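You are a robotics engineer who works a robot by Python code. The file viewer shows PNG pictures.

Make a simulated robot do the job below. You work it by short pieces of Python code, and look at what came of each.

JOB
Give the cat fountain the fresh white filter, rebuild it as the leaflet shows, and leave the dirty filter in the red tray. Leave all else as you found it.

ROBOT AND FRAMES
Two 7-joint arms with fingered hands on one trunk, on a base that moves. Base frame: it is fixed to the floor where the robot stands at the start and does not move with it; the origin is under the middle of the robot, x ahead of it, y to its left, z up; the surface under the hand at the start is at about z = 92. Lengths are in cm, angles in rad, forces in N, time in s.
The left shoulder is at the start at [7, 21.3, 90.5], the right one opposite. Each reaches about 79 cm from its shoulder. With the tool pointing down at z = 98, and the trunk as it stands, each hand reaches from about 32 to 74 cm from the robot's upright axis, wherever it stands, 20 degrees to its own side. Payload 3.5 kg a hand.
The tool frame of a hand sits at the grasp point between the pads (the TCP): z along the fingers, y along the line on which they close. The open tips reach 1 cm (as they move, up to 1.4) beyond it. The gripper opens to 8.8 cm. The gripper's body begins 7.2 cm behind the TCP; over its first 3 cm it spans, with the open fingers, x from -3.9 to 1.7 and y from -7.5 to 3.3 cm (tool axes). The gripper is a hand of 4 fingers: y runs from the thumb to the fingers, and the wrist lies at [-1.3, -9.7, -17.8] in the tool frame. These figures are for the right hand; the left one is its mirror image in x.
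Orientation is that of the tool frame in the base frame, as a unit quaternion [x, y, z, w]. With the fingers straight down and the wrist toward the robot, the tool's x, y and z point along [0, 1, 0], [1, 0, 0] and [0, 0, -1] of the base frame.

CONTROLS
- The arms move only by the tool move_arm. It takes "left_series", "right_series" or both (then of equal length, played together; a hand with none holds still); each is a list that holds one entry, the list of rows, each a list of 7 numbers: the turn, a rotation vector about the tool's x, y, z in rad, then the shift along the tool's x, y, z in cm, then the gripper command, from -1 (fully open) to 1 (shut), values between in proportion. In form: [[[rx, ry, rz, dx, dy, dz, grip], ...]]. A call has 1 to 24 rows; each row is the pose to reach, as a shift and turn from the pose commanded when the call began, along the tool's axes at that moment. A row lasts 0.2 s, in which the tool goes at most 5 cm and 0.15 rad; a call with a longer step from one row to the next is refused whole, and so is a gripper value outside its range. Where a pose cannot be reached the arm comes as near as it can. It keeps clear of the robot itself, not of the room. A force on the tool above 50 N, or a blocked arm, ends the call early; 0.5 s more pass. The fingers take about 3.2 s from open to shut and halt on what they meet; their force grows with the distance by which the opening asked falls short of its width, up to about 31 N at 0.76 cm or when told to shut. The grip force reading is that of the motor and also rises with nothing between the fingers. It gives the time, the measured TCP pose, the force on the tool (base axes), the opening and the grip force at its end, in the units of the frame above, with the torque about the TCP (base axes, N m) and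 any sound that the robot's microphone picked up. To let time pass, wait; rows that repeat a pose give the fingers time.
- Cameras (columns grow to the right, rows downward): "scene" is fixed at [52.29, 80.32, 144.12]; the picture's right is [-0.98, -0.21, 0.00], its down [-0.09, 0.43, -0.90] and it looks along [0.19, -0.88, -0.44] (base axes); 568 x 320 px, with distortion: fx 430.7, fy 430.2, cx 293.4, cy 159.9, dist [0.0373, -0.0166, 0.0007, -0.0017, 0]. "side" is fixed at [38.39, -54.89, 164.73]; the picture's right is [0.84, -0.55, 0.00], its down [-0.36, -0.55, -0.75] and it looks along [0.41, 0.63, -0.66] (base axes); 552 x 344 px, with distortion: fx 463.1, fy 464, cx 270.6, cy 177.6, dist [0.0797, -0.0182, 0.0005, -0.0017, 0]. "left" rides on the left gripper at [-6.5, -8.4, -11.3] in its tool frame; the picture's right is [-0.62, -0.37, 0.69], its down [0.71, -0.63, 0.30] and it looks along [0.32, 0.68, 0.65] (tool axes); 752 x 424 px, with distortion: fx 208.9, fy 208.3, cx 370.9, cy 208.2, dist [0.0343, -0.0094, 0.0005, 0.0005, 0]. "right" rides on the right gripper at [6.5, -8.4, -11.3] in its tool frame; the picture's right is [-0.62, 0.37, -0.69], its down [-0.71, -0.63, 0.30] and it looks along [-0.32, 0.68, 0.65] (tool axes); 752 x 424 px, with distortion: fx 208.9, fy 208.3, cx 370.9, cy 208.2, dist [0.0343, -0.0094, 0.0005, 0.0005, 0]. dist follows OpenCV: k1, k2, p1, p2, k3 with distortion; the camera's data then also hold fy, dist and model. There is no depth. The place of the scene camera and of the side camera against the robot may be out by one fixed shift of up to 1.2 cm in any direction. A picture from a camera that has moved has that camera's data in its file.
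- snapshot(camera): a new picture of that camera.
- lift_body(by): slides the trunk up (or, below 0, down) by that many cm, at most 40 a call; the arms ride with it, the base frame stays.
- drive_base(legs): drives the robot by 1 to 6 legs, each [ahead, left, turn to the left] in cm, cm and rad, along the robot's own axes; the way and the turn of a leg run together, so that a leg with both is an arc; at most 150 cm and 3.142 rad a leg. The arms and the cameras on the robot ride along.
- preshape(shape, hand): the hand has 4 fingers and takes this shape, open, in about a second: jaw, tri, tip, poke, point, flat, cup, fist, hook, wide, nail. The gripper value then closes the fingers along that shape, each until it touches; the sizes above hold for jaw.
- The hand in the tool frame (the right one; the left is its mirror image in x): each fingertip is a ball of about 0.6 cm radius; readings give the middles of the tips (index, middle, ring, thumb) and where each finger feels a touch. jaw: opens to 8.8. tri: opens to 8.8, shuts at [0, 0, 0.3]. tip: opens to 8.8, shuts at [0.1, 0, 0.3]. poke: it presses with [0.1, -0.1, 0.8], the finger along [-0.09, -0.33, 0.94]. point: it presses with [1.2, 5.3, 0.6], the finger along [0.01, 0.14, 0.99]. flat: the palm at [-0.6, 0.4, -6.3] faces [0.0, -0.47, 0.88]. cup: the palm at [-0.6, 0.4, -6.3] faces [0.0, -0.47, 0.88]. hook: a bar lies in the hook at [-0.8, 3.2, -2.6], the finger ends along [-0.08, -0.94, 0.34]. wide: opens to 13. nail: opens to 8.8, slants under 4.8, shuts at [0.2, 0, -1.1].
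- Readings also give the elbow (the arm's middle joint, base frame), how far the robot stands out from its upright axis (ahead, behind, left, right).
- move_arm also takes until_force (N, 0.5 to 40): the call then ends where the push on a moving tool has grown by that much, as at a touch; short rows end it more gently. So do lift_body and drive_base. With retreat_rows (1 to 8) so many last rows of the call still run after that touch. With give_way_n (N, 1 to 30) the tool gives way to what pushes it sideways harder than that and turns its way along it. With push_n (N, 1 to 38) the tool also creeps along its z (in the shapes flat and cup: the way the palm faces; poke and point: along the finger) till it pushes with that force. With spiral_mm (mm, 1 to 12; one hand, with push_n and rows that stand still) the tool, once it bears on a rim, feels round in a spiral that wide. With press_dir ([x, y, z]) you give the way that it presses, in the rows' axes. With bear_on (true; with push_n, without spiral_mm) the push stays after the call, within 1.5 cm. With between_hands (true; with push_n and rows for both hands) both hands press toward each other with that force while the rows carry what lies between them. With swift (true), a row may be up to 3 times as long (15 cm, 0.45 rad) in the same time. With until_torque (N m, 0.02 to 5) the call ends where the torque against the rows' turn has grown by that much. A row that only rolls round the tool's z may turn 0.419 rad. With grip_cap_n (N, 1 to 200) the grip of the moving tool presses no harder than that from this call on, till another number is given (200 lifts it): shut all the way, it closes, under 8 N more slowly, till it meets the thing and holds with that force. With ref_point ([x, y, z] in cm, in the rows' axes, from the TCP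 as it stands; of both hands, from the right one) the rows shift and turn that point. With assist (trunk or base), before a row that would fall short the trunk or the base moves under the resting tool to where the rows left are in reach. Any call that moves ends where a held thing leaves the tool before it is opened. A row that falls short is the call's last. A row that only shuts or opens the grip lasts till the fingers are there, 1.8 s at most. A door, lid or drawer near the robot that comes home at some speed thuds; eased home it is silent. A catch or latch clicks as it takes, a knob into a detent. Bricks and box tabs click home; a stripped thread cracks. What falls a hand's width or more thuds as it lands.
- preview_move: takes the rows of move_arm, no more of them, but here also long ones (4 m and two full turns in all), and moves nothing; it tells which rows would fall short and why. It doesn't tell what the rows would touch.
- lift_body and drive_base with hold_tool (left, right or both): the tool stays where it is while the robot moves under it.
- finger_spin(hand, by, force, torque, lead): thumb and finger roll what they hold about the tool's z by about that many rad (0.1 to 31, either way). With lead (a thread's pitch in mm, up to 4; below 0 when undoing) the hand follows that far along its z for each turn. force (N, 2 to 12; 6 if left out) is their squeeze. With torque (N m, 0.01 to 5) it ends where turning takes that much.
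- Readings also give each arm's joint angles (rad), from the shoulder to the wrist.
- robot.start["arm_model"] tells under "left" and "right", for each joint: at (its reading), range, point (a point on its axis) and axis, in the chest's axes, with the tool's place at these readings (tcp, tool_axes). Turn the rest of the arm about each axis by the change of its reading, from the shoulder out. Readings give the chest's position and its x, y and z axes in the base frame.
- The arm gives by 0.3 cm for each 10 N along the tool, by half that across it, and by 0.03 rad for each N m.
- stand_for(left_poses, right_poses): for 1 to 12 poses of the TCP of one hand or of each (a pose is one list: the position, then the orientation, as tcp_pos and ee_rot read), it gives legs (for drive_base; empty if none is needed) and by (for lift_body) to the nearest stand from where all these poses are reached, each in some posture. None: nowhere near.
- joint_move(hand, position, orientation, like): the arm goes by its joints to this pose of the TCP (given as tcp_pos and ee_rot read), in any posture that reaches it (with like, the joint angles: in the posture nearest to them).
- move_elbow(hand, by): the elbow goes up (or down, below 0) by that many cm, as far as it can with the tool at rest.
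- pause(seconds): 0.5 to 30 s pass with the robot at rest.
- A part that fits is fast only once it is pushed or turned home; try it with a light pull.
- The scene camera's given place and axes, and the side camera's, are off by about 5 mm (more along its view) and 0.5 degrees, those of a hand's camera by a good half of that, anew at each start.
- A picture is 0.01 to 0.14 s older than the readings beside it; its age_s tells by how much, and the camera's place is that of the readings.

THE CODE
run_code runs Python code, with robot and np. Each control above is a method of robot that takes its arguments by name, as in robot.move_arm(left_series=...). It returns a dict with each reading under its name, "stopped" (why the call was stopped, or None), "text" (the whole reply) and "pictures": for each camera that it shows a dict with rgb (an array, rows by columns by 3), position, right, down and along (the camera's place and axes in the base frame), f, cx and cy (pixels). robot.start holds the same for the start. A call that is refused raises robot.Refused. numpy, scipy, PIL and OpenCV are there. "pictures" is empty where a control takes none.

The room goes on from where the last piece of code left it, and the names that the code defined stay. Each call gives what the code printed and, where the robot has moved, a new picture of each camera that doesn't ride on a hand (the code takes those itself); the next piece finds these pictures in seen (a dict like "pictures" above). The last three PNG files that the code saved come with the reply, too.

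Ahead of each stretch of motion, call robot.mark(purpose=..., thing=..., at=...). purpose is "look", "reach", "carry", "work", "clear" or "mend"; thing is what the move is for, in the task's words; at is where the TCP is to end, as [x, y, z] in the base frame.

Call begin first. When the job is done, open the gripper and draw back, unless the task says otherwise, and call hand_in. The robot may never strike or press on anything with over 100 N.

Request:
begin()

```text
The code runs in /workdir/runs/start0.
clock: 0.0
left_tcp_pos: [46.76, 33.0, 112.09]
left_ee_rot: [0.707, 0.707, -0.001, 0.0]
left_force: [0.7, -0.2, 0.7]
left_ft_torque: [0.0, 0.03, 0.0]
left_gripper_width: 8.76
left_grasp_force: 0.0
left_shape: jaw
left_fingertips: [[-0.52, 4.87, 0.15], [0.92, 4.97, 0.28], [2.27, 5.1, 0.02], [0.0, -5.04, 0.03]]
left_joint angles: [2.965, 0.108, -0.627, 1.012, -1.114, -1.145, 0.555]
left_elbow: [14.27, 26.29, 119.06]
right_tcp_pos: [55.82, -6.98, 115.24]
right_ee_rot: [0.707, 0.707, 0.0, -0.001]
right_force: [0.1, -0.2, -0.1]
right_ft_torque: [0.0, 0.02, 0.03]
right_gripper_width: 8.74
right_grasp_force: 0.0
right_shape: jaw
right_fingertips: [[0.56, 4.83, 0.22], [-0.9, 4.95, 0.37], [-2.35, 5.01, -0.04], [0.03, -5.05, 0.15]]
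right_joint angles: [2.532, -0.236, 0.065, 0.25, 0.183, -1.628, 0.061]
right_elbow: [26.05, -14.0, 112.58]
trunk travel left (down, up): [-46.8, 37.2]
robot x, y, heading: [-0.03, 0.01, 0.0]
stands out: [62.2, 26.5, 43.3, 27.6]
chest position: [0.3, 0.0, 90.42]
chest axes: [[1.0, 0.0, -0.0028], [0.0, 1.0, -0.001], [0.0028, 0.001, 1.0]]
at 0 s; pictures: scene, side
```

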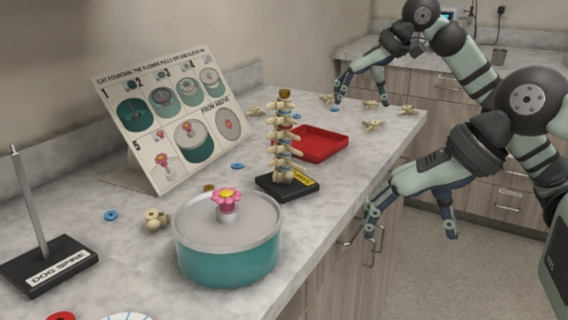

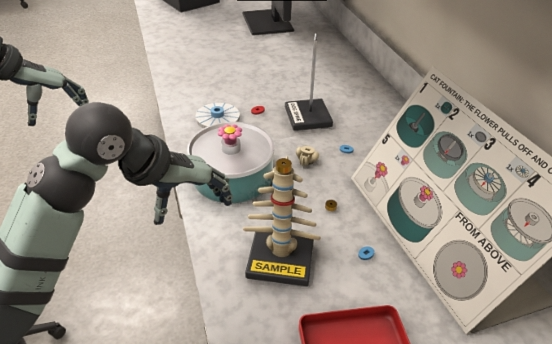

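```python
import cv2, os
from PIL import Image
print(robot.start.keys())
P={}
for c in ['scene','side','left','right']:
    r=robot.snapshot(camera=c)
    P[c]=r['pictures'][c]
    print(c,{k:(v if k!='rgb' else v.shape) for k,v in P[c].items()})
def save(p,name,s=2,crop=None):
    a=p['rgb'] if isinstance(p,dict) else p
    if crop: a=a[crop[1]:crop[3],crop[0]:crop[2]]
    Image.fromarray(np.asarray(a,dtype=np.uint8)).resize((int(a.shape[1]*s),int(a.shape[0]*s)),Image.BICUBIC).save(name)
save(P['scene'],'scene.png',3); save(P['side'],'side.png',3); save(P['left'],'left.png',2); save(P['right'],'right.png',2)
print(robot.start['arm_model'])
```

```text
dict_keys(['stopped', 'text', 'clock', 'left_tcp_pos', 'left_ee_rot', 'left_force', 'left_ft_torque', 'left_gripper_width', 'left_grasp_force', 'left_shape', 'left_fingertips', 'left_joint angles', 'left_elbow', 'right_tcp_pos', 'right_ee_rot', 'right_force', 'right_ft_torque', 'right_gripper_width', 'right_grasp_force', 'right_shape', 'right_fingertips', 'right_joint angles', 'right_elbow', 'trunk travel left (down, up)', 'robot x, y, heading', 'stands out', 'chest position', 'chest axes', 'pictures', 'arm_model'])
scene {'position': array([ 52.29,  80.32, 144.12]), 'right': array([-0.9775, -0.2107,  0.    ]), 'down': array([-0.0928,  0.4305, -0.8978]), 'along': array([ 0.1892, -0.8776, -0.4404]), 'f': 430.7, 'cx': 293.4, 'cy': 159.9, 'fy': 430.2, 'dist': array([ 0.0373, -0.0166,  0.0007, -0.0017,  0.    ]), 'model': 'radial', 'age_s': 0.089, 'rgb': (320, 568, 3)}
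side {'position': array([ 38.39, -54.89, 164.73]), 'right': array([ 0.8367, -0.5477,  0.    ]), 'down': array([-0.3596, -0.5494, -0.7542]), 'along': array([ 0.4131,  0.6311, -0.6566]), 'f': 463.1, 'cx': 270.6, 'cy': 177.6, 'fy': 464.0, 'dist': array([ 0.0797, -0.0182,  0.0005, -0.0017,  0.    ]), 'model': 'radial', 'age_s': 0.078, 'rgb': (344, 552, 3)}
left {'position': array([ 38.35,  26.75, 123.69]), 'right': array([-0.3695, -0.6209, -0.6913]), 'down': array([-0.6302,  0.7141, -0.3046]), 'along': array([ 0.6828,  0.3231, -0.6552]), 'f': 208.9, 'cx': 370.9, 'cy': 208.2, 'fy': 208.3, 'dist': array([ 0.0343, -0.0094,  0.0005,  0.0005,  0.    ]), 'model': 'radial', 'age_s': 0.056, 'rgb': (424, 752, 3)}
right {'position': array([ 47.46,  -0.51, 126.68]), 'right': array([ 0.3684, -0.6201,  0.6927]), 'down': array([-0.6307, -0.7141, -0.3038]), 'along': array([ 0.683 , -0.325 , -0.6541]), 'f': 208.9, 'cx': 370.9, 'cy': 208.2, 'fy': 208.3, 'dist': array([ 0.0343, -0.0094,  0.0005,  0.0005,  0.    ]), 'model': 'radial', 'age_s': 0.037, 'rgb': (424, 752, 3)}
{'left': {'at': [2.96514, 0.10786, -0.6264, 1.01194, -1.11422, -1.14459, 0.55501], 'range': [[-1.15192, 2.96706], [-0.40143, 2.56563], [-2.56563, 2.56563], [0.03491, 2.51327], [-1.46608, 1.46608], [-2.00713, 2.00713], [-3.00197, 3.00197]], 'point': [[6.75, 14.45, 0.05], [6.75, 21.2, 0.06], [8.27, 22.14, 8.73], [14.1, 26.03, 28.37], [30.12, 37.61, 38.8], [36.38, 34.14, 39.81], [39.71, 34.14, 35.43]], 'axis': [[0.0, -1.0, -0.001], [-0.9849, -0.0002, 0.1729], [-0.1719, -0.1067, -0.9793], [-0.5925, 0.8054, 0.0162], [-0.2716, -0.2187, 0.9372], [-0.4195, -0.8496, -0.3198], [-0.6054, -0.0007, 0.7959]], 'slides': [False, False, False, False, False, False, False], 'tcp': [46.15, 32.89, 22.07], 'tool_axes': [[0.0001, 1.0, 0.0009], [1.0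, -0.0001, 0.0045], [0.0045, 0.0009, -1.0]]}, 'right': {'at': [2.53265, -0.23579, 0.0651, 0.24923, 0.18378, -1.62787, 0.06074], 'range': [[-1.15192, 2.96706], [-0.40143, 2.56563], [-2.56563, 2.56563], [0.03491, 2.51327], [-1.46608, 1.46608], [-2.00713, 2.00713], [-3.00197, 3.00197]], 'point': [[6.75, -14.63, 0.02], [6.75, -21.38, 0.01], [11.65, -19.32, 7.09], [25.44, -14.32, 21.92], [39.9, -8.99, 38.11], [45.38, -8.55, 42.8], [48.71, -8.55, 38.42]], 'axis': [[0.0, -1.0, -0.001], [0.8219, 0.0006, -0.5697], [0.5539, 0.2328, 0.7993], [-0.1864, 0.9704, -0.1535], [0.6497, 0.0045, -0.7602], [0.0486, -0.9982, 0.0356], [0.6054, 0.0011, -0.7959]], 'slides': [False, False, False, False, False, False, False], 'tcp': [55.15, -7.27, 25.06], 'tool_axes': [[-0.0002, 1.0, 0.0012], [1.0, 0.0002, 0.0045], [0.0045, 0.0012, -1.0]]}}
at 0 s; pictures: side.png, left.png, right.png
```

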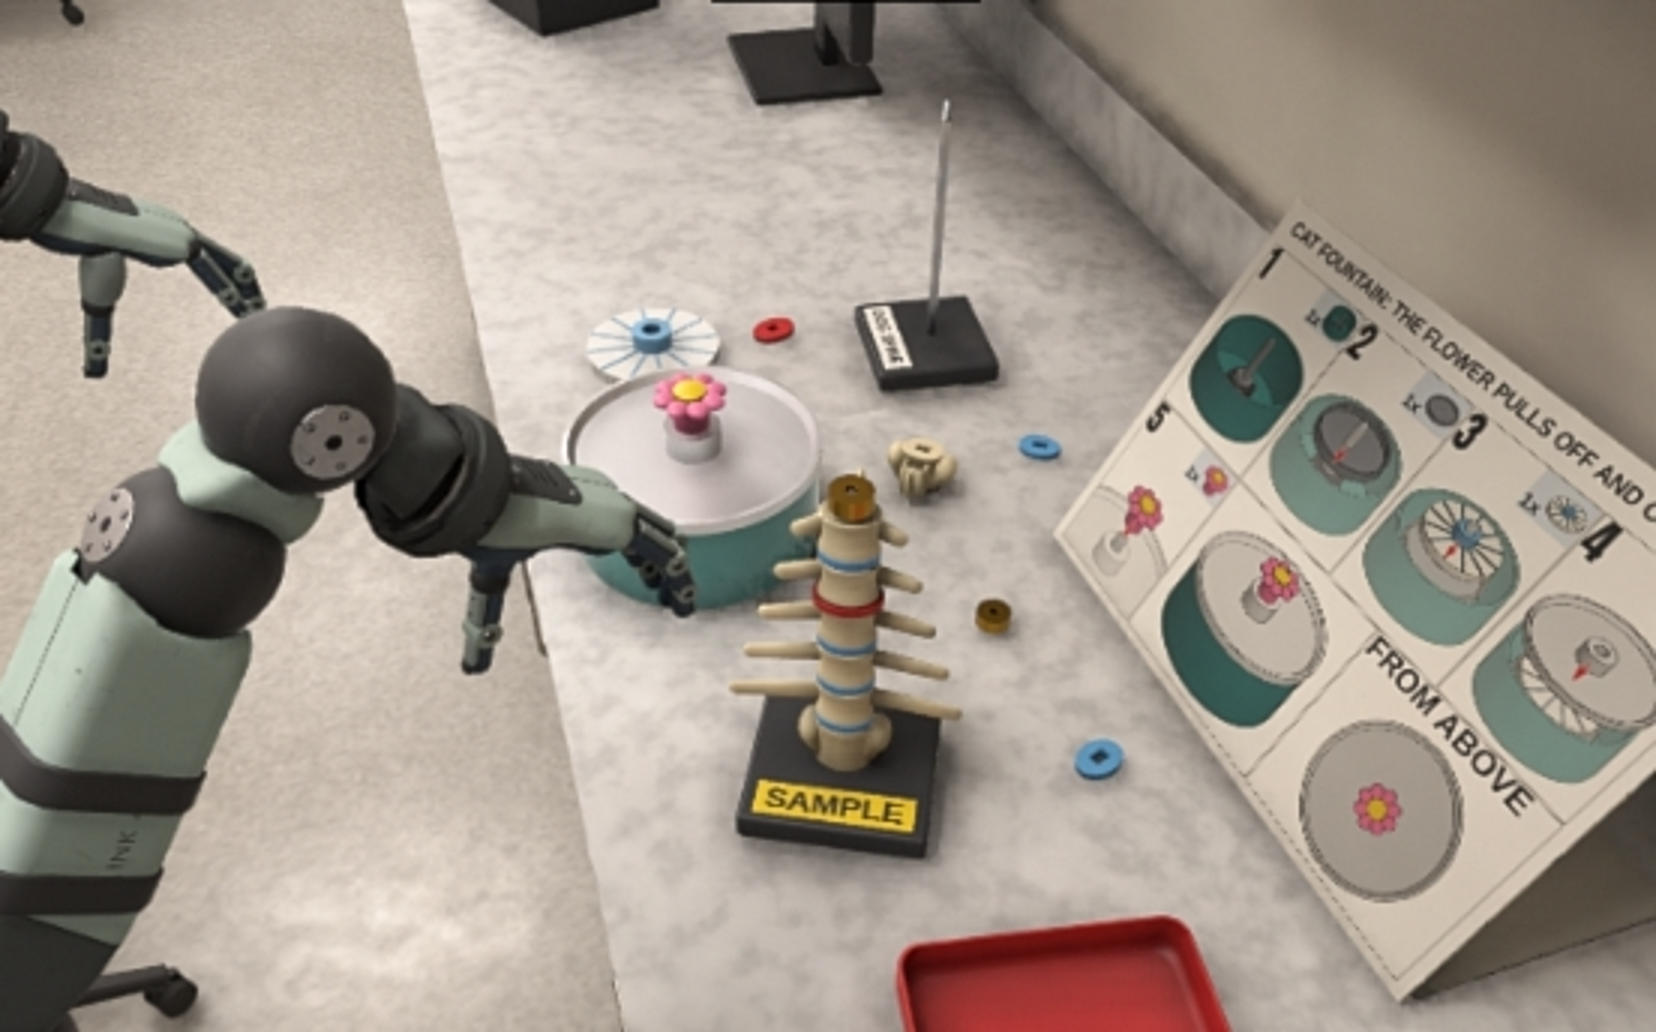

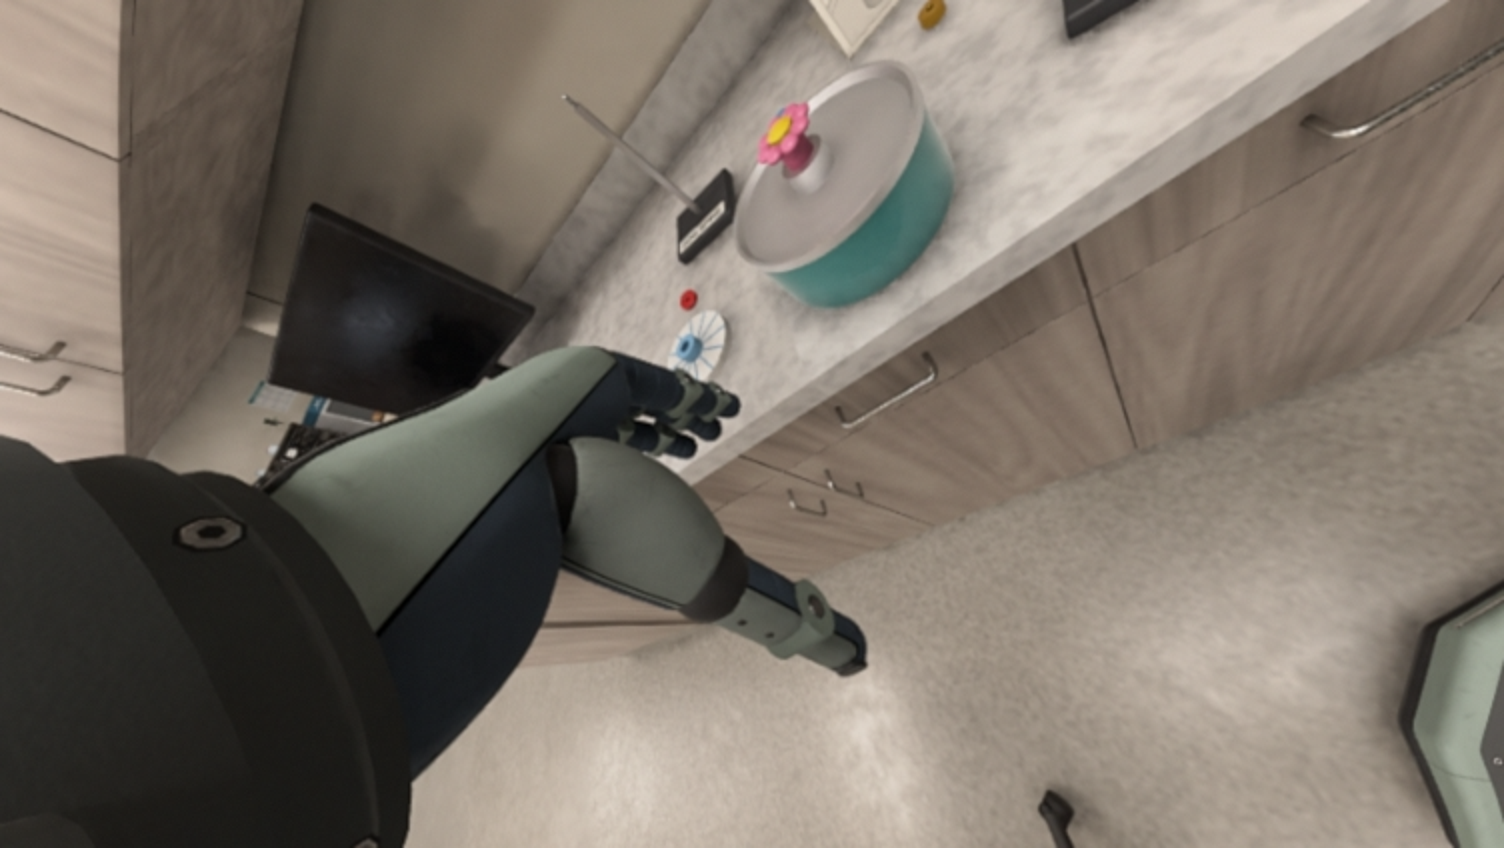

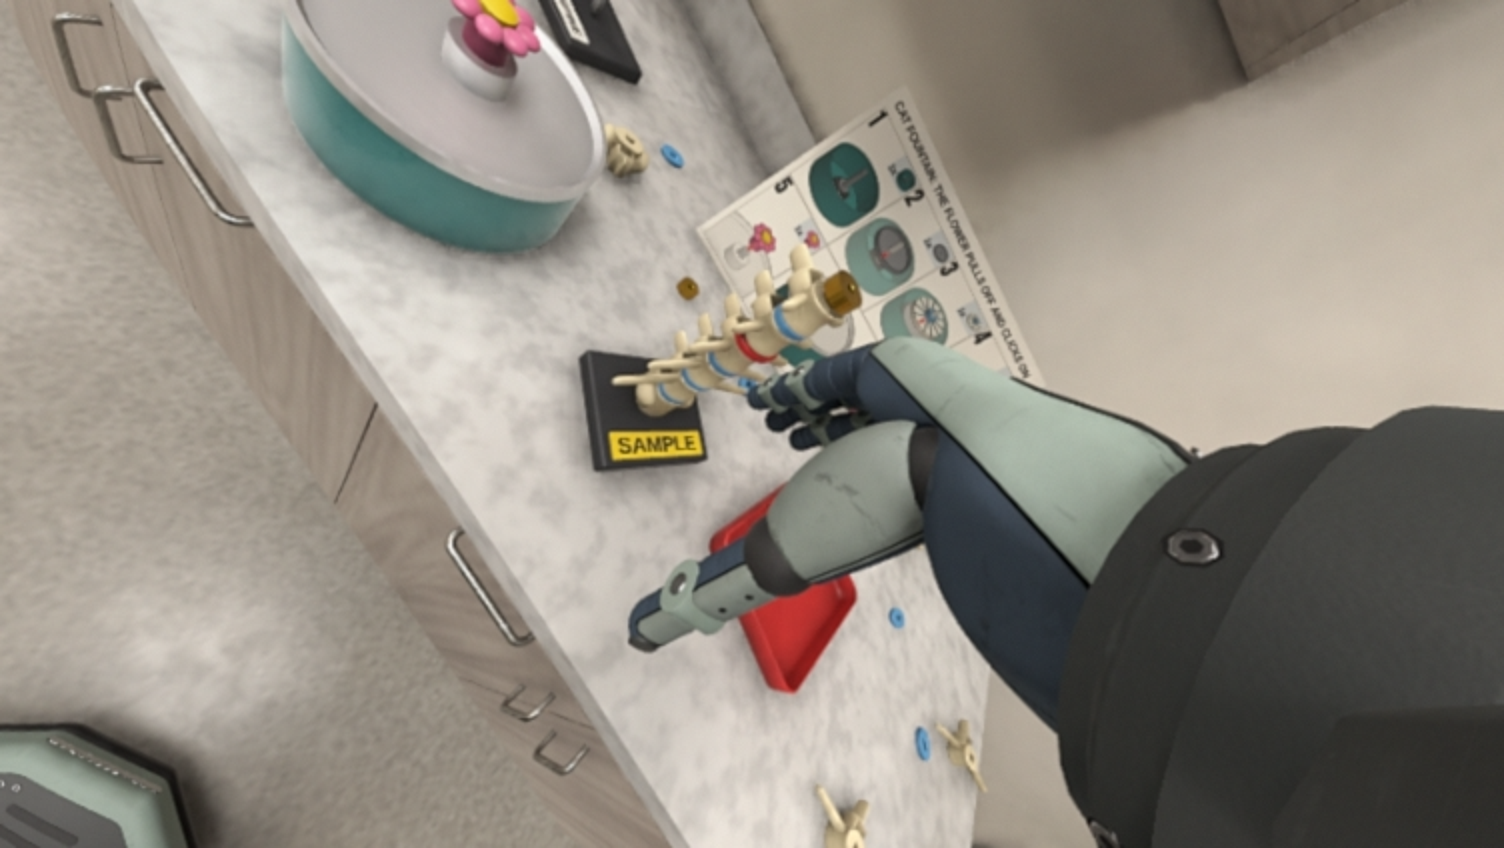

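```python
save(P['scene'],'scene.png',3)
save(P['scene'],'leaf1.png',7,(80,35,260,205)); save(P['side'],'leaf2.png',5,(345,60,552,340))
```

```text
at 0 s; pictures: scene.png, leaf1.png, leaf2.png
```

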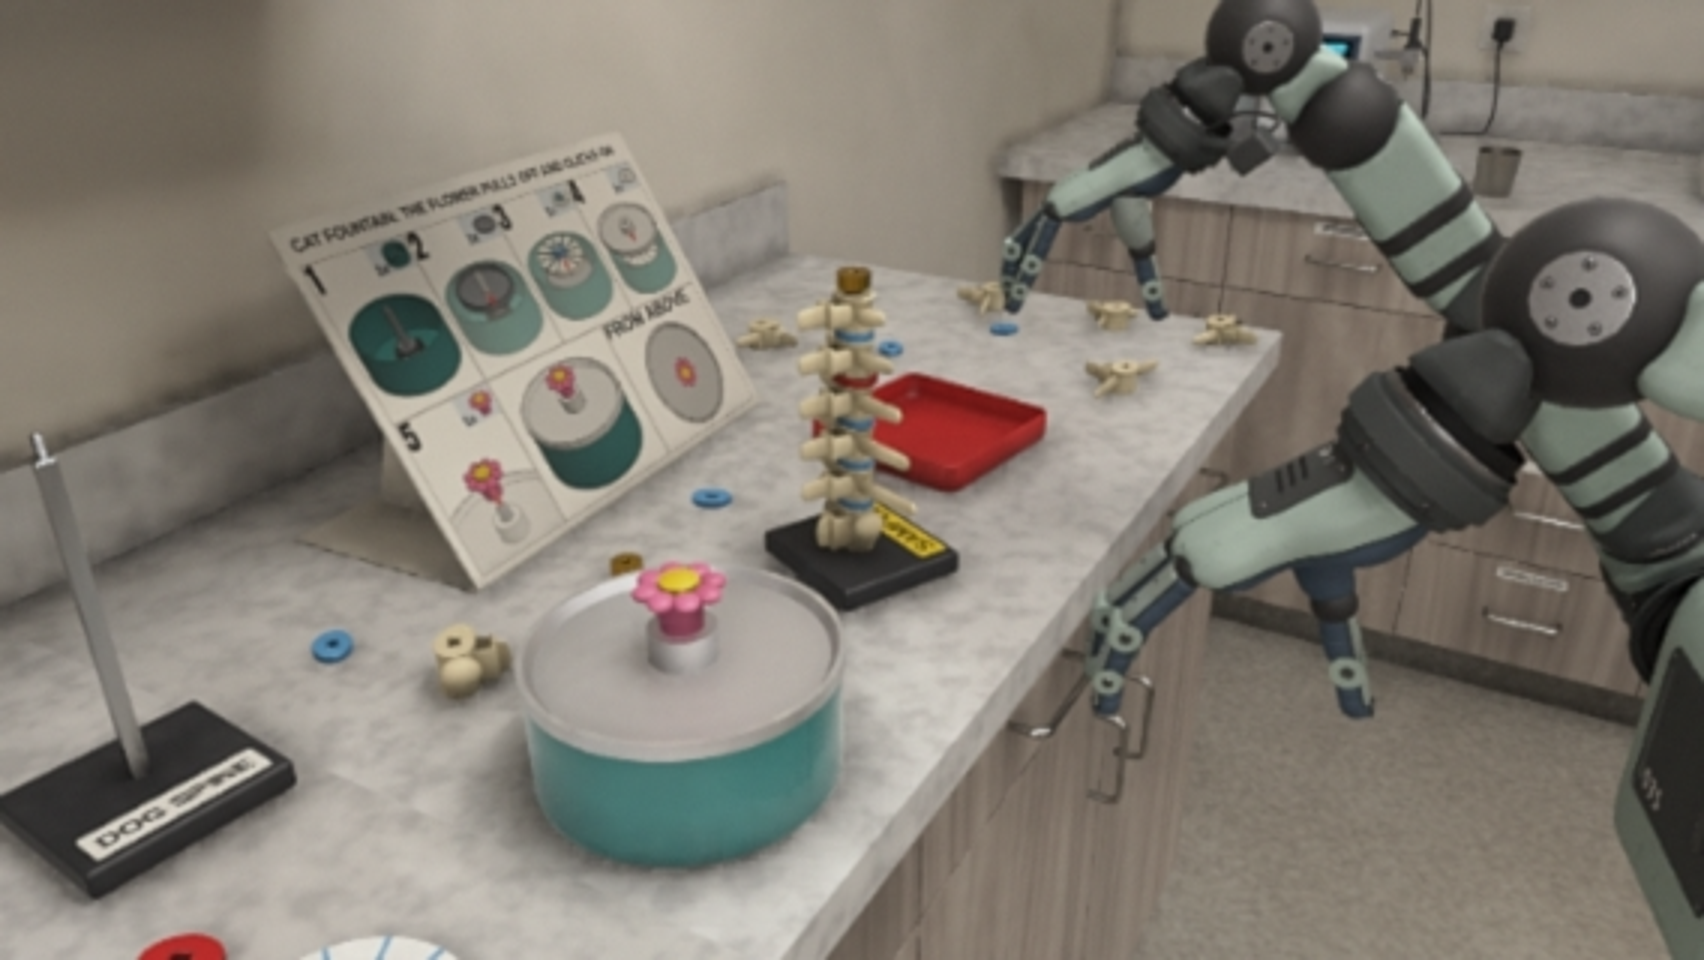

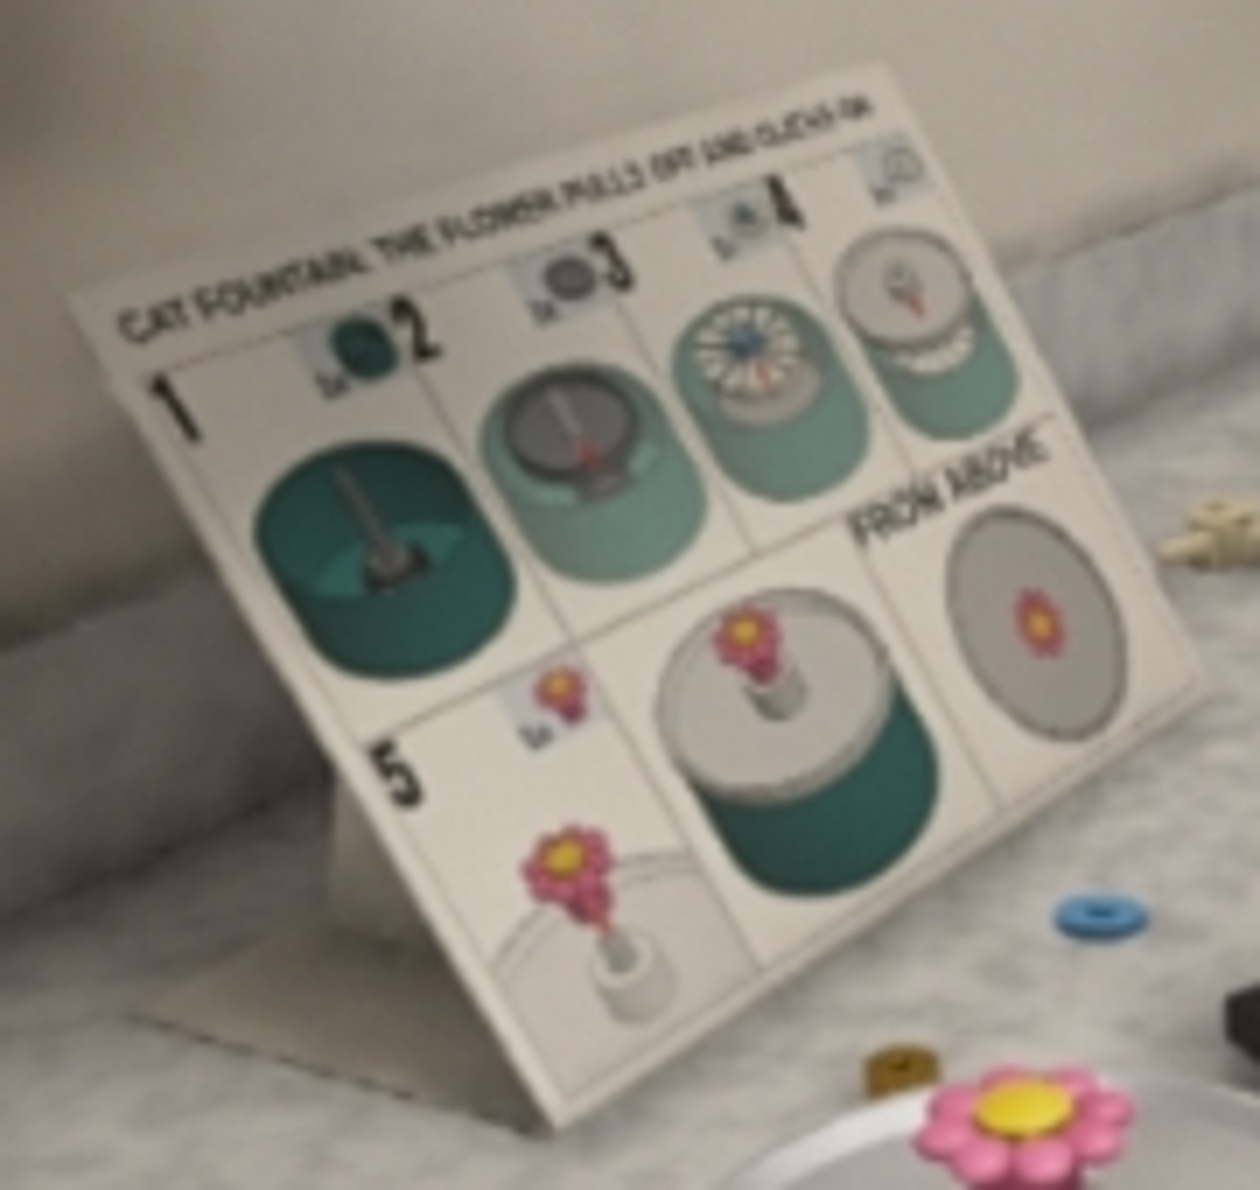

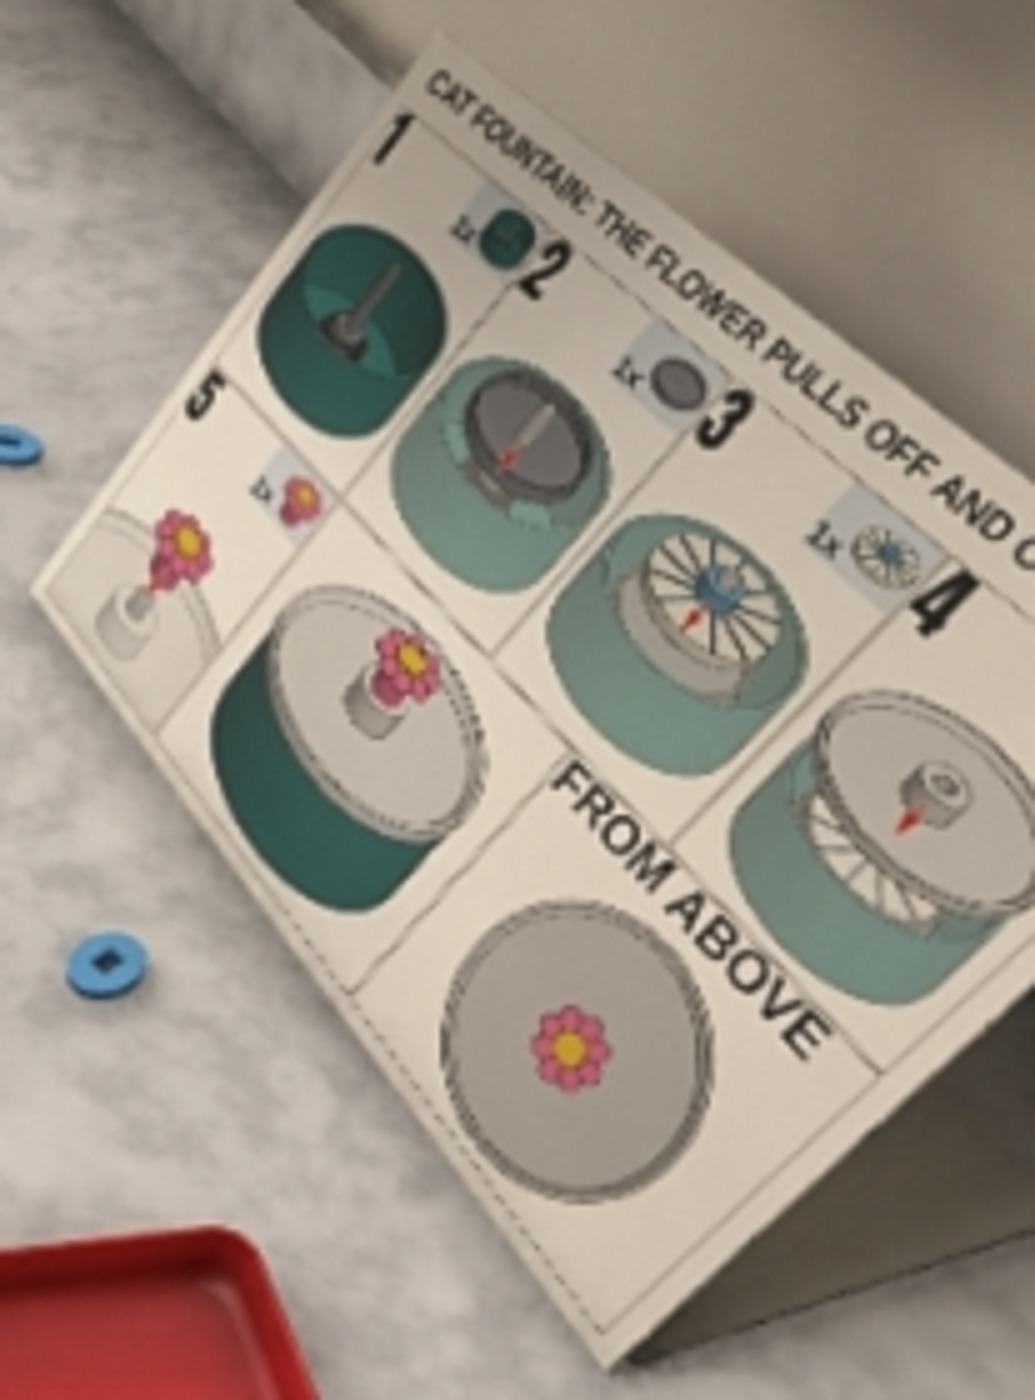

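```python
from scipy.spatial.transform import Rotation as Rot
from scipy.optimize import least_squares
def KD(p):
    return np.array([[p['f'],0,p['cx']],[0,p['fy'],p['cy']],[0,0,1.]]),np.array(p['dist'],float)
def camR(p):
    M=np.array([p['right'],p['down'],p['along']],float)
    U,S,V=np.linalg.svd(M); return U@V
def ray(p,uv):
    K,D=KD(p)
    n=cv2.undistortPointsIter(np.array([[uv]],float),K,D,None,None,(cv2.TERM_CRITERIA_COUNT|cv2.TERM_CRITERIA_EPS,100,1e-9))[0,0]
    d=camR(p).T@np.array([n[0],n[1],1.]); return np.array(p['position'],float),d/np.linalg.norm(d)
def proj(p,X):
    K,D=KD(p); X=np.atleast_2d(np.array(X,float))
    Y=(X-np.array(p['position']))@camR(p).T
    uv,_=cv2.projectPoints(Y,np.zeros(3),np.zeros(3),K,D); return uv[:,0,:]
def onz(p,uv,z):
    o,d=ray(p,uv); return o+d*(z-o[2])/d[2]
def tri(obs):
    A=np.zeros((3,3));b=np.zeros(3)
    for p,uv in obs:
        o,d=ray(p,uv);M=np.eye(3)-np.outer(d,d);A+=M;b+=M@o
    X=np.linalg.solve(A,b)
    return X.round(2),[ (proj(p,X)[0]-np.array(uv)).round(1) for p,uv in obs]
def zoom(p,name,c,h=40,s=12,marks=None,grid=10,w=None):
    a=np.asarray(p['rgb'],dtype=np.uint8); w=w or h
    x0=int(max(0,c[0]-w));y0=int(max(0,c[1]-h));x1=int(min(a.shape[1],c[0]+w));y1=int(min(a.shape[0],c[1]+h))
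    im=cv2.resize(a[y0:y1,x0:x1],None,fx=s,fy=s,interpolation=cv2.INTER_CUBIC)
    T=lambda u,v:(int(round((u-x0+.5)*s-.5)),int(round((v-y0+.5)*s-.5)))
    for u in range((x0//grid+1)*grid,x1,grid):
        cv2.line(im,(T(u,0)[0],0),(T(u,0)[0],10),(255,0,0),1);cv2.putText(im,str(u),(T(u,0)[0]-12,24),0,.45,(255,0,0),1)
        for v in range((y0//grid+1)*grid,y1,grid): cv2.circle(im,T(u,v),1,(255,0,0),-1)
    for v in range((y0//grid+1)*grid,y1,grid):
        cv2.line(im,(0,T(0,v)[1]),(10,T(0,v)[1]),(255,0,0),1);cv2.putText(im,str(v),(12,T(0,v)[1]+4),0,.45,(255,0,0),1)
    if marks is not None:
        for m in marks:
            m=np.atleast_2d(m)
            if len(m)==1: cv2.drawMarker(im,T(*m[0]),(0,255,0),cv2.MARKER_CROSS,12,1)
            else:
                for q in m: cv2.circle(im,T(*q),1,(0,0,255),-1)
    Image.fromarray(im).save(name); return im
def multi(name,ims):
    H=max(i.shape[0] for i in ims)
    Image.fromarray(np.hstack([np.pad(i,((0,H-i.shape[0]),(0,4),(0,0))) for i in ims])).save(name)
os.makedirs('/tmp/z',exist_ok=True)
a=zoom(P['scene'],'/tmp/z/a.png',(227,207),25,16);b=zoom(P['side'],'/tmp/z/a.png',(230,137),25,16)
multi('z1.png',[a,b])
a=zoom(P['left'],'/tmp/z/a.png',(398,75),30,13);b=zoom(P['right'],'/tmp/z/a.png',(245,30),30,13)
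multi('z2.png',[a,b])
a=zoom(P['left'],'/tmp/z/a.png',(348,173),25,16);b=zoom(P['side'],'/tmp/z/a.png',(217,114),25,16)
multi('z3.png',[a,b])
```

```text
at 0 s; pictures: z2.png, a.png, z3.png
```

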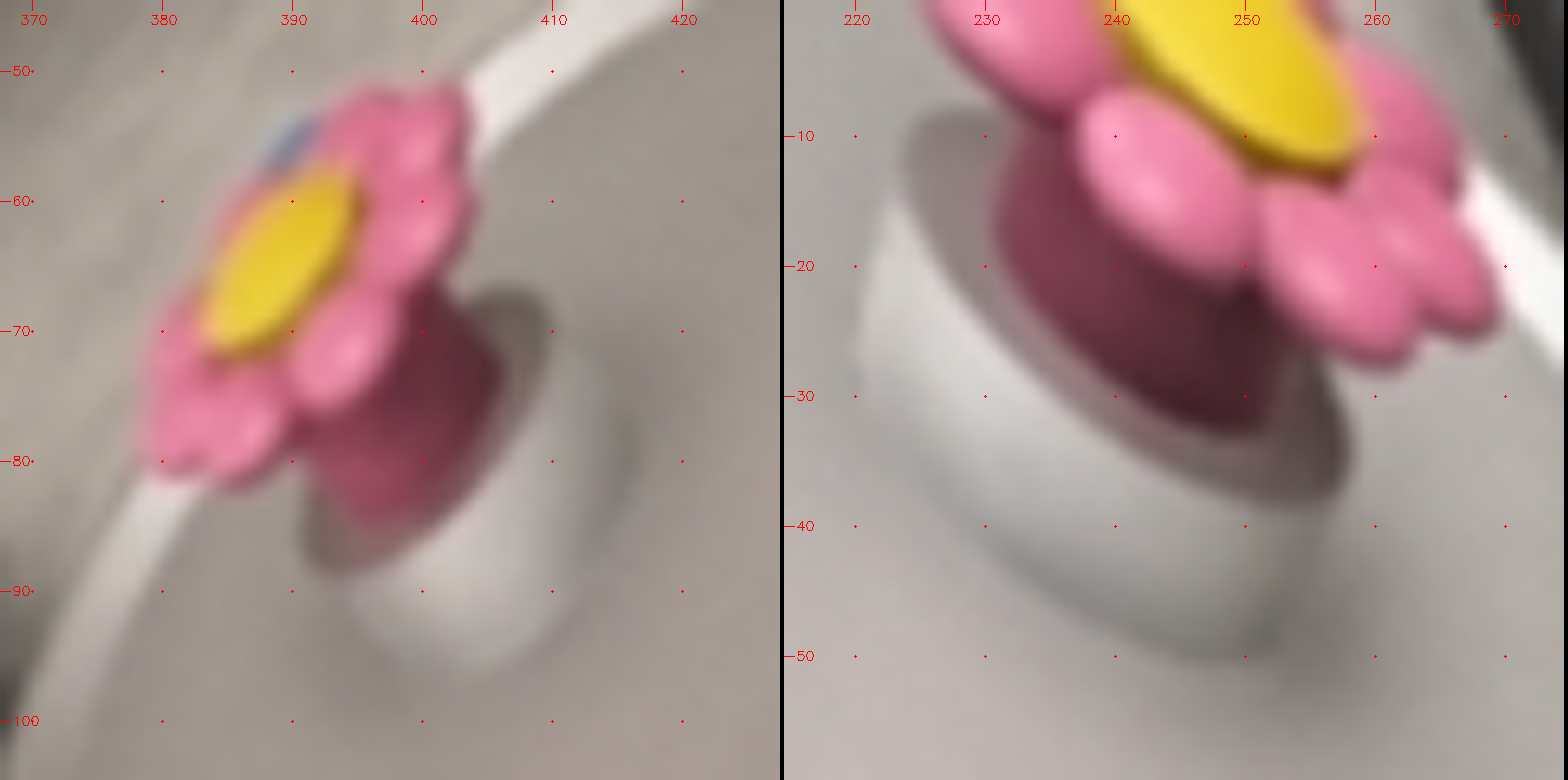

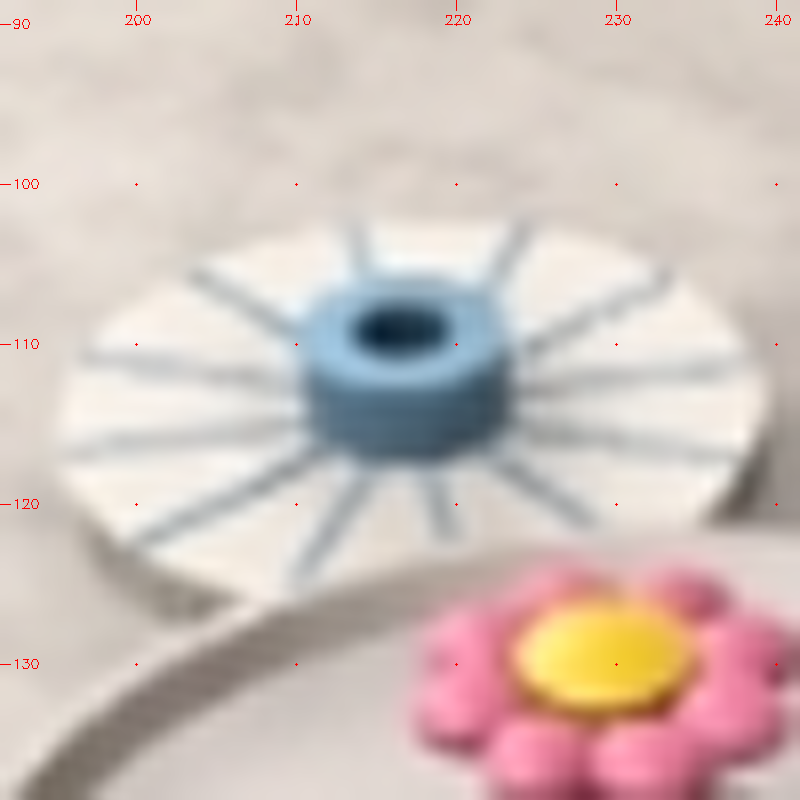

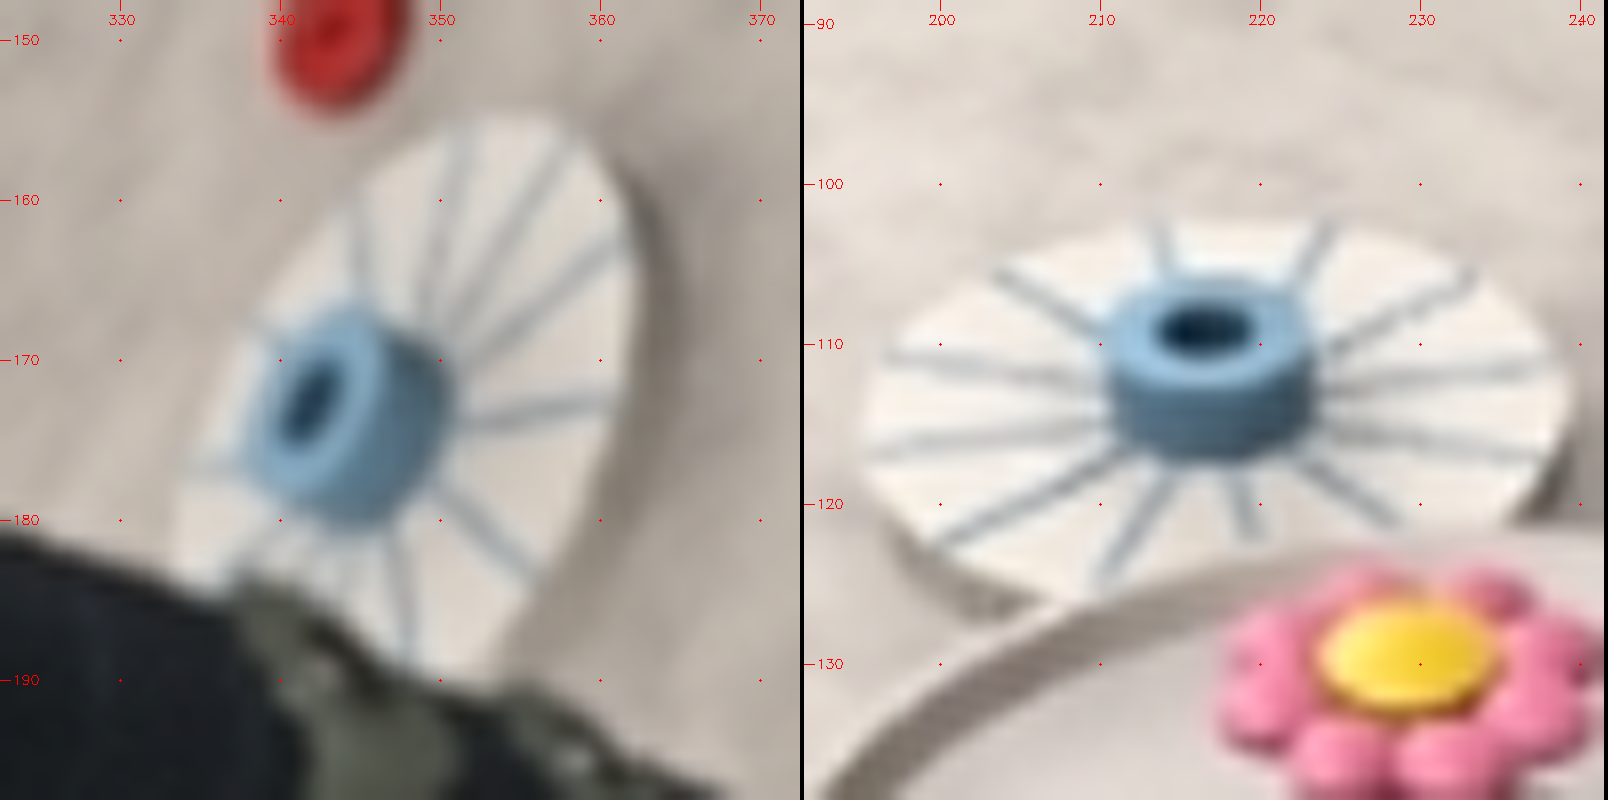

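```python
_zoom=zoom
def zoom(p,c,h=40,s=12,marks=None,grid=10,w=None):
    a=np.asarray(p['rgb'],dtype=np.uint8); w=w or h
    x0=int(max(0,c[0]-w));y0=int(max(0,c[1]-h));x1=int(min(a.shape[1],c[0]+w));y1=int(min(a.shape[0],c[1]+h))
    im=cv2.resize(a[y0:y1,x0:x1],None,fx=s,fy=s,interpolation=cv2.INTER_CUBIC)
    T=lambda u,v:(int(round((u-x0+.5)*s-.5)),int(round((v-y0+.5)*s-.5)))
    for u in range((x0//grid+1)*grid,x1,grid):
        cv2.line(im,(T(u,0)[0],0),(T(u,0)[0],10),(255,0,0),1);cv2.putText(im,str(u),(T(u,0)[0]-12,24),0,.45,(255,0,0),1)
        for v in range((y0//grid+1)*grid,y1,grid): cv2.circle(im,T(u,v),1,(255,0,0),-1)
    for v in range((y0//grid+1)*grid,y1,grid):
        cv2.line(im,(0,T(0,v)[1]),(10,T(0,v)[1]),(255,0,0),1);cv2.putText(im,str(v),(12,T(0,v)[1]+4),0,.45,(255,0,0),1)
    if marks is not None:
        for m in marks:
            m=np.atleast_2d(m)
            if len(m)==1: cv2.drawMarker(im,T(*m[0]),(0,255,0),cv2.MARKER_CROSS,12,1)
            else:
                for q in m:
                    if abs(q).max()<5000: cv2.circle(im,T(*q),1,(0,0,255),-1)
    return im
multi('z1.png',[zoom(P['scene'],(227,207),25,16),zoom(P['side'],(230,137),25,16)])
S,D_,L,R=P['scene'],P['side'],P['left'],P['right']
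f3=lambda x,y:((x+.5)/3-.5,(y+.5)/3-.5)
f2=lambda x,y:((x+.5)/2-.5,(y+.5)/2-.5)
print('flower top',tri([(S,f3(679,580)),(D_,(229.2,129.4)),(L,(389,64.6))]))
print('filter hub top',tri([(D_,(216.5,109.1)),(L,(341.9,172.7))]))
print('red disc',tri([(D_,f3(773,329)),(L,f2(688,299)),(S,f3(181,960))]))
print('brass',tri([(D_,f3(993,610)),(L,f2(929,10)),(S,f3(626,561)),(R,f2(690,287))]))
print('spine top',tri([(D_,f3(851,488)),(S,f3(853,272)),(R,f2(851,287))]))
print('blue1',tri([(D_,f3(1039,445)),(S,f3(332,643)),(R,f2(672,155))]))
print('blue2',tri([(D_,f3(1099,757)),(S,f3(712,495))]))
print('rod top',tri([(D_,f3(947,102)),(S,f3(37,435)),(L,f2(563,97))]))
print('rod bot',tri([(D_,f3(932,330)),(S,f3(138,775)),(L,f2(698,210))]))
print('bone',tri([(D_,f3(923,448)),(S,f3(454,641)),(R,f2(630,141))]))
print('leaflet BL',tri([(D_,f3(1054,535)),(S,f3(478,588)),(R,f2(697,231)),(L,f2(849,57))]))
print('leaflet TL',tri([(D_,f3(1299,198)),(S,f3(270,230)),(R,f2(903,87))]))
print('leaflet BR',tri([(D_,f3(1400,1000)),(S,f3(760,400))]))
```

```text
flower top (array([ 76.79,  19.53, 105.97]), [array([3.1, 0.3]), array([1.9, 0.7]), array([-3. ,  1.1])])
filter hub top (array([84.72, 42.66, 95.91]), [array([-0. ,  0.7]), array([-0.7, -0.1])])
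red disc (array([96.55, 40.07, 93.24]), [array([1.4, 0.2]), array([-1.4,  0.6]), array([3.1, 0.5])])
brass (array([89.62, -1.49, 93.85]), [array([2.2, 0.7]), array([-2.6, -0.5]), array([2.7, 0.8]), array([-1.2, -0.8])])
spine top (array([ 72.73,  -7.  , 116.81]), [array([ 2.5, -0.1]), array([ 2. , -0.1]), array([-1.5, -2.3])])
blue1 (array([106.04,  12.72,  93.23]), [array([ 1.8, -0.2]), array([2. , 0.7]), array([-0.8, -1.6])])
blue2 (array([ 87.55, -15.  ,  93.09]), [array([ 1.6, -1.6]), array([1.4, 1. ])])
rod top (array([106.96,  29.53, 116.73]), [array([ 1.1, -0. ]), array([2.3, 0. ]), array([-0.9,  1.2])])
rod bot (array([107.15,  29.61,  95.02]), [array([1.2, 0.2]), array([ 2.4, -0.2]), array([-1.1,  0.9])])
bone (array([95.21, 14.65, 96.15]), [array([2.3, 0.1]), array([2.1, 0.4]), array([-1.4, -2.4])])
leaflet BL (array([99.73,  3.21, 92.95]), [array([2.5, 0.3]), array([2.9, 0.6]), array([-1.2, -1.1]), array([-1.6, -0. ])])
leaflet TL (array([114.16,  -0.3 , 118.95]), [array([1.7, 0.7]), array([1.4, 0.8]), array([ 0.2, -2.6])])
leaflet BR (array([ 89.95, -37.07,  92.88]), [array([ 1.8, -1.9]), array([1.2, 0.9])])
at 0 s; pictures: z1.png
```

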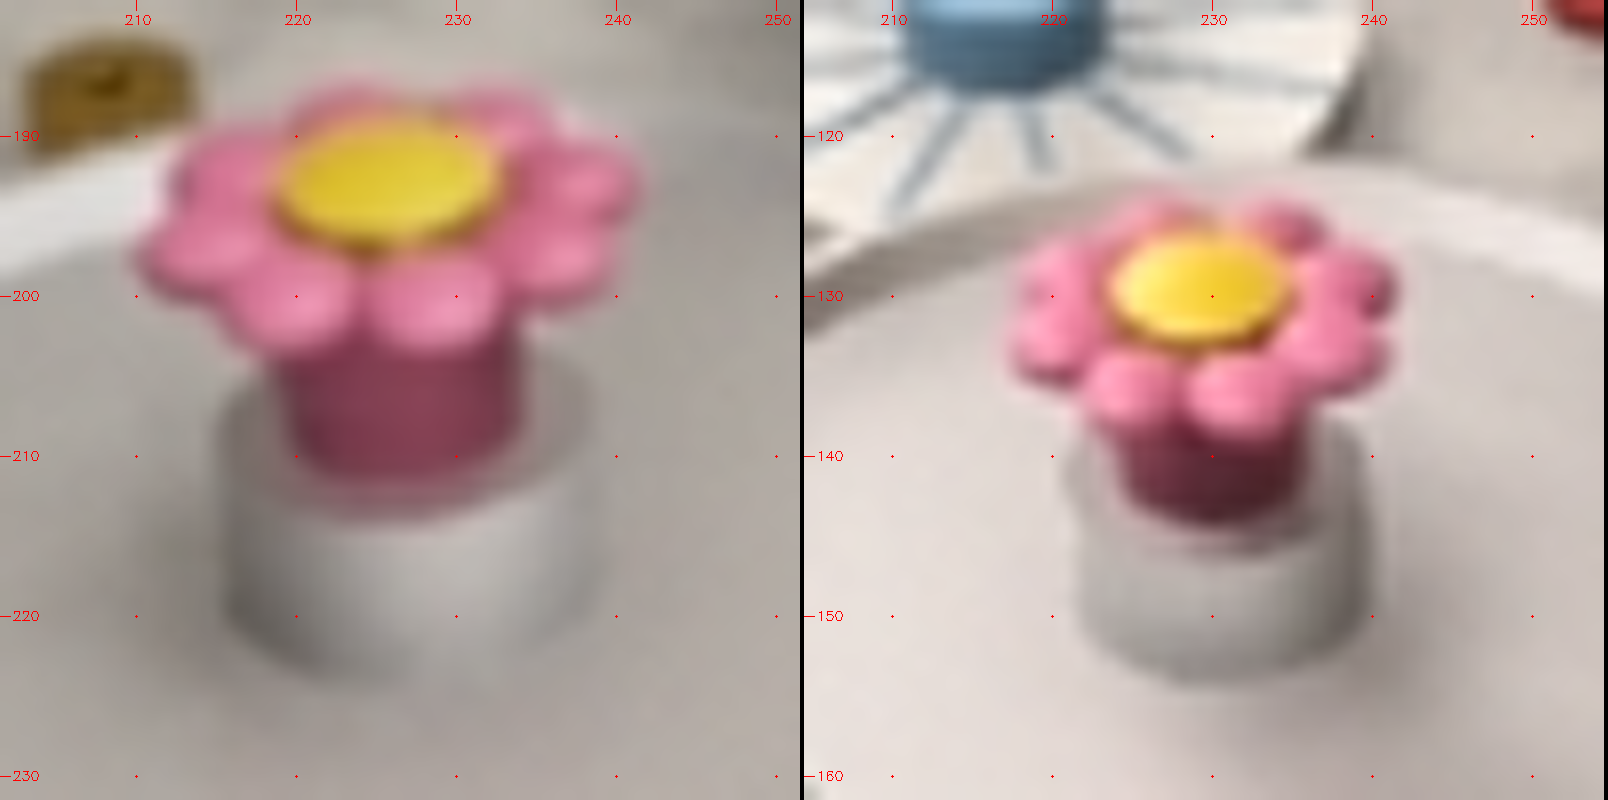

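```python
st=robot.start
def tips(r,h):
    return np.array(r[h+'_tcp_pos'])+Rot.from_quat(r[h+'_ee_rot']).apply(np.array(r[h+'_fingertips']))
ims=[]
for p in (S,D_):
    row=[]
    for h in ('left','right'):
        uv=proj(p,tips(st,h)); c=(uv[0]+uv[3])/2
        print(h,uv.round(1))
        row.append(zoom(p,c,28,8,marks=list(uv),w=55))
    ims.append(np.hstack(row))
Image.fromarray(np.vstack(ims)).save('z1.png')
row=[]
for p,h in ((L,'left'),(R,'right')):
    uv=proj(p,tips(st,h)); c=(uv[0]+uv[3])/2;print(h,uv.round(1))
    row.append(zoom(p,c,85,6,marks=list(uv),w=70))
multi('z2.png',row)
def ortho(p,z=92,xr=(30,130),yr=(-75,85),s=6):
    xs=np.arange(xr[1],xr[0],-1/s); ys=np.arange(yr[1],yr[0],-1/s)
    X,Y=np.meshgrid(xs,ys,indexing='ij')
    W=np.c_[X.ravel(),Y.ravel(),np.full(X.size,z)]
    Yc=(W-p['position'])@camR(p).T
    uv=proj(p,W); bad=(Yc[:,2]<1)|(np.hypot(Yc[:,0],Yc[:,1])/Yc[:,2]>2.05); uv[bad]=-10
    uv=uv.reshape(X.shape+(2,)).astype(np.float32)
    im=cv2.remap(np.asarray(p['rgb'],dtype=np.uint8),uv[...,0],uv[...,1],cv2.INTER_CUBIC)
    for x in range(xr[0],xr[1],10):
        r=int((xr[1]-x)*s);cv2.line(im,(0,r),(im.shape[1],r),(0,0,255),1);cv2.putText(im,str(x),(2,r-2),0,.4,(255,0,0),1)
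    for y in range((yr[0]//10+1)*10,yr[1],10):
        c=int((yr[1]-y)*s);cv2.line(im,(c,0),(c,im.shape[0]),(0,0,255),1);cv2.putText(im,str(y),(c+2,12),0,.4,(255,0,0),1)
    return im
Image.fromarray(np.vstack([np.hstack([ortho(S),ortho(D_)]),np.hstack([ortho(L),ortho(R)])])).save('z3.png')
```

```text
left [[375.9 224.2]
 [374.6 231.4]
 [373.2 235.8]
 [457.1 235.6]]
right [[341.5 102.9]
 [341.7 101.4]
 [342.2  97.5]
 [389.6 104.9]]
left [[ 89.2 113.7]
 [ 87.7 110.9]
 [ 85.9 106.6]
 [ 35.9 127.1]]
right [[219.9 196. ]
 [225.1 201.8]
 [230.  205.3]
 [161.6 223.3]]
left [[367.1 200.4]
 [358.1 211.5]
 [347.  220. ]
 [422.4 311.9]]
right [[375.9 202. ]
 [384.9 213.2]
 [397.7 222.5]
 [321.2 314.6]]
at 0 s; pictures: z1.png, z2.png, z3.png
```

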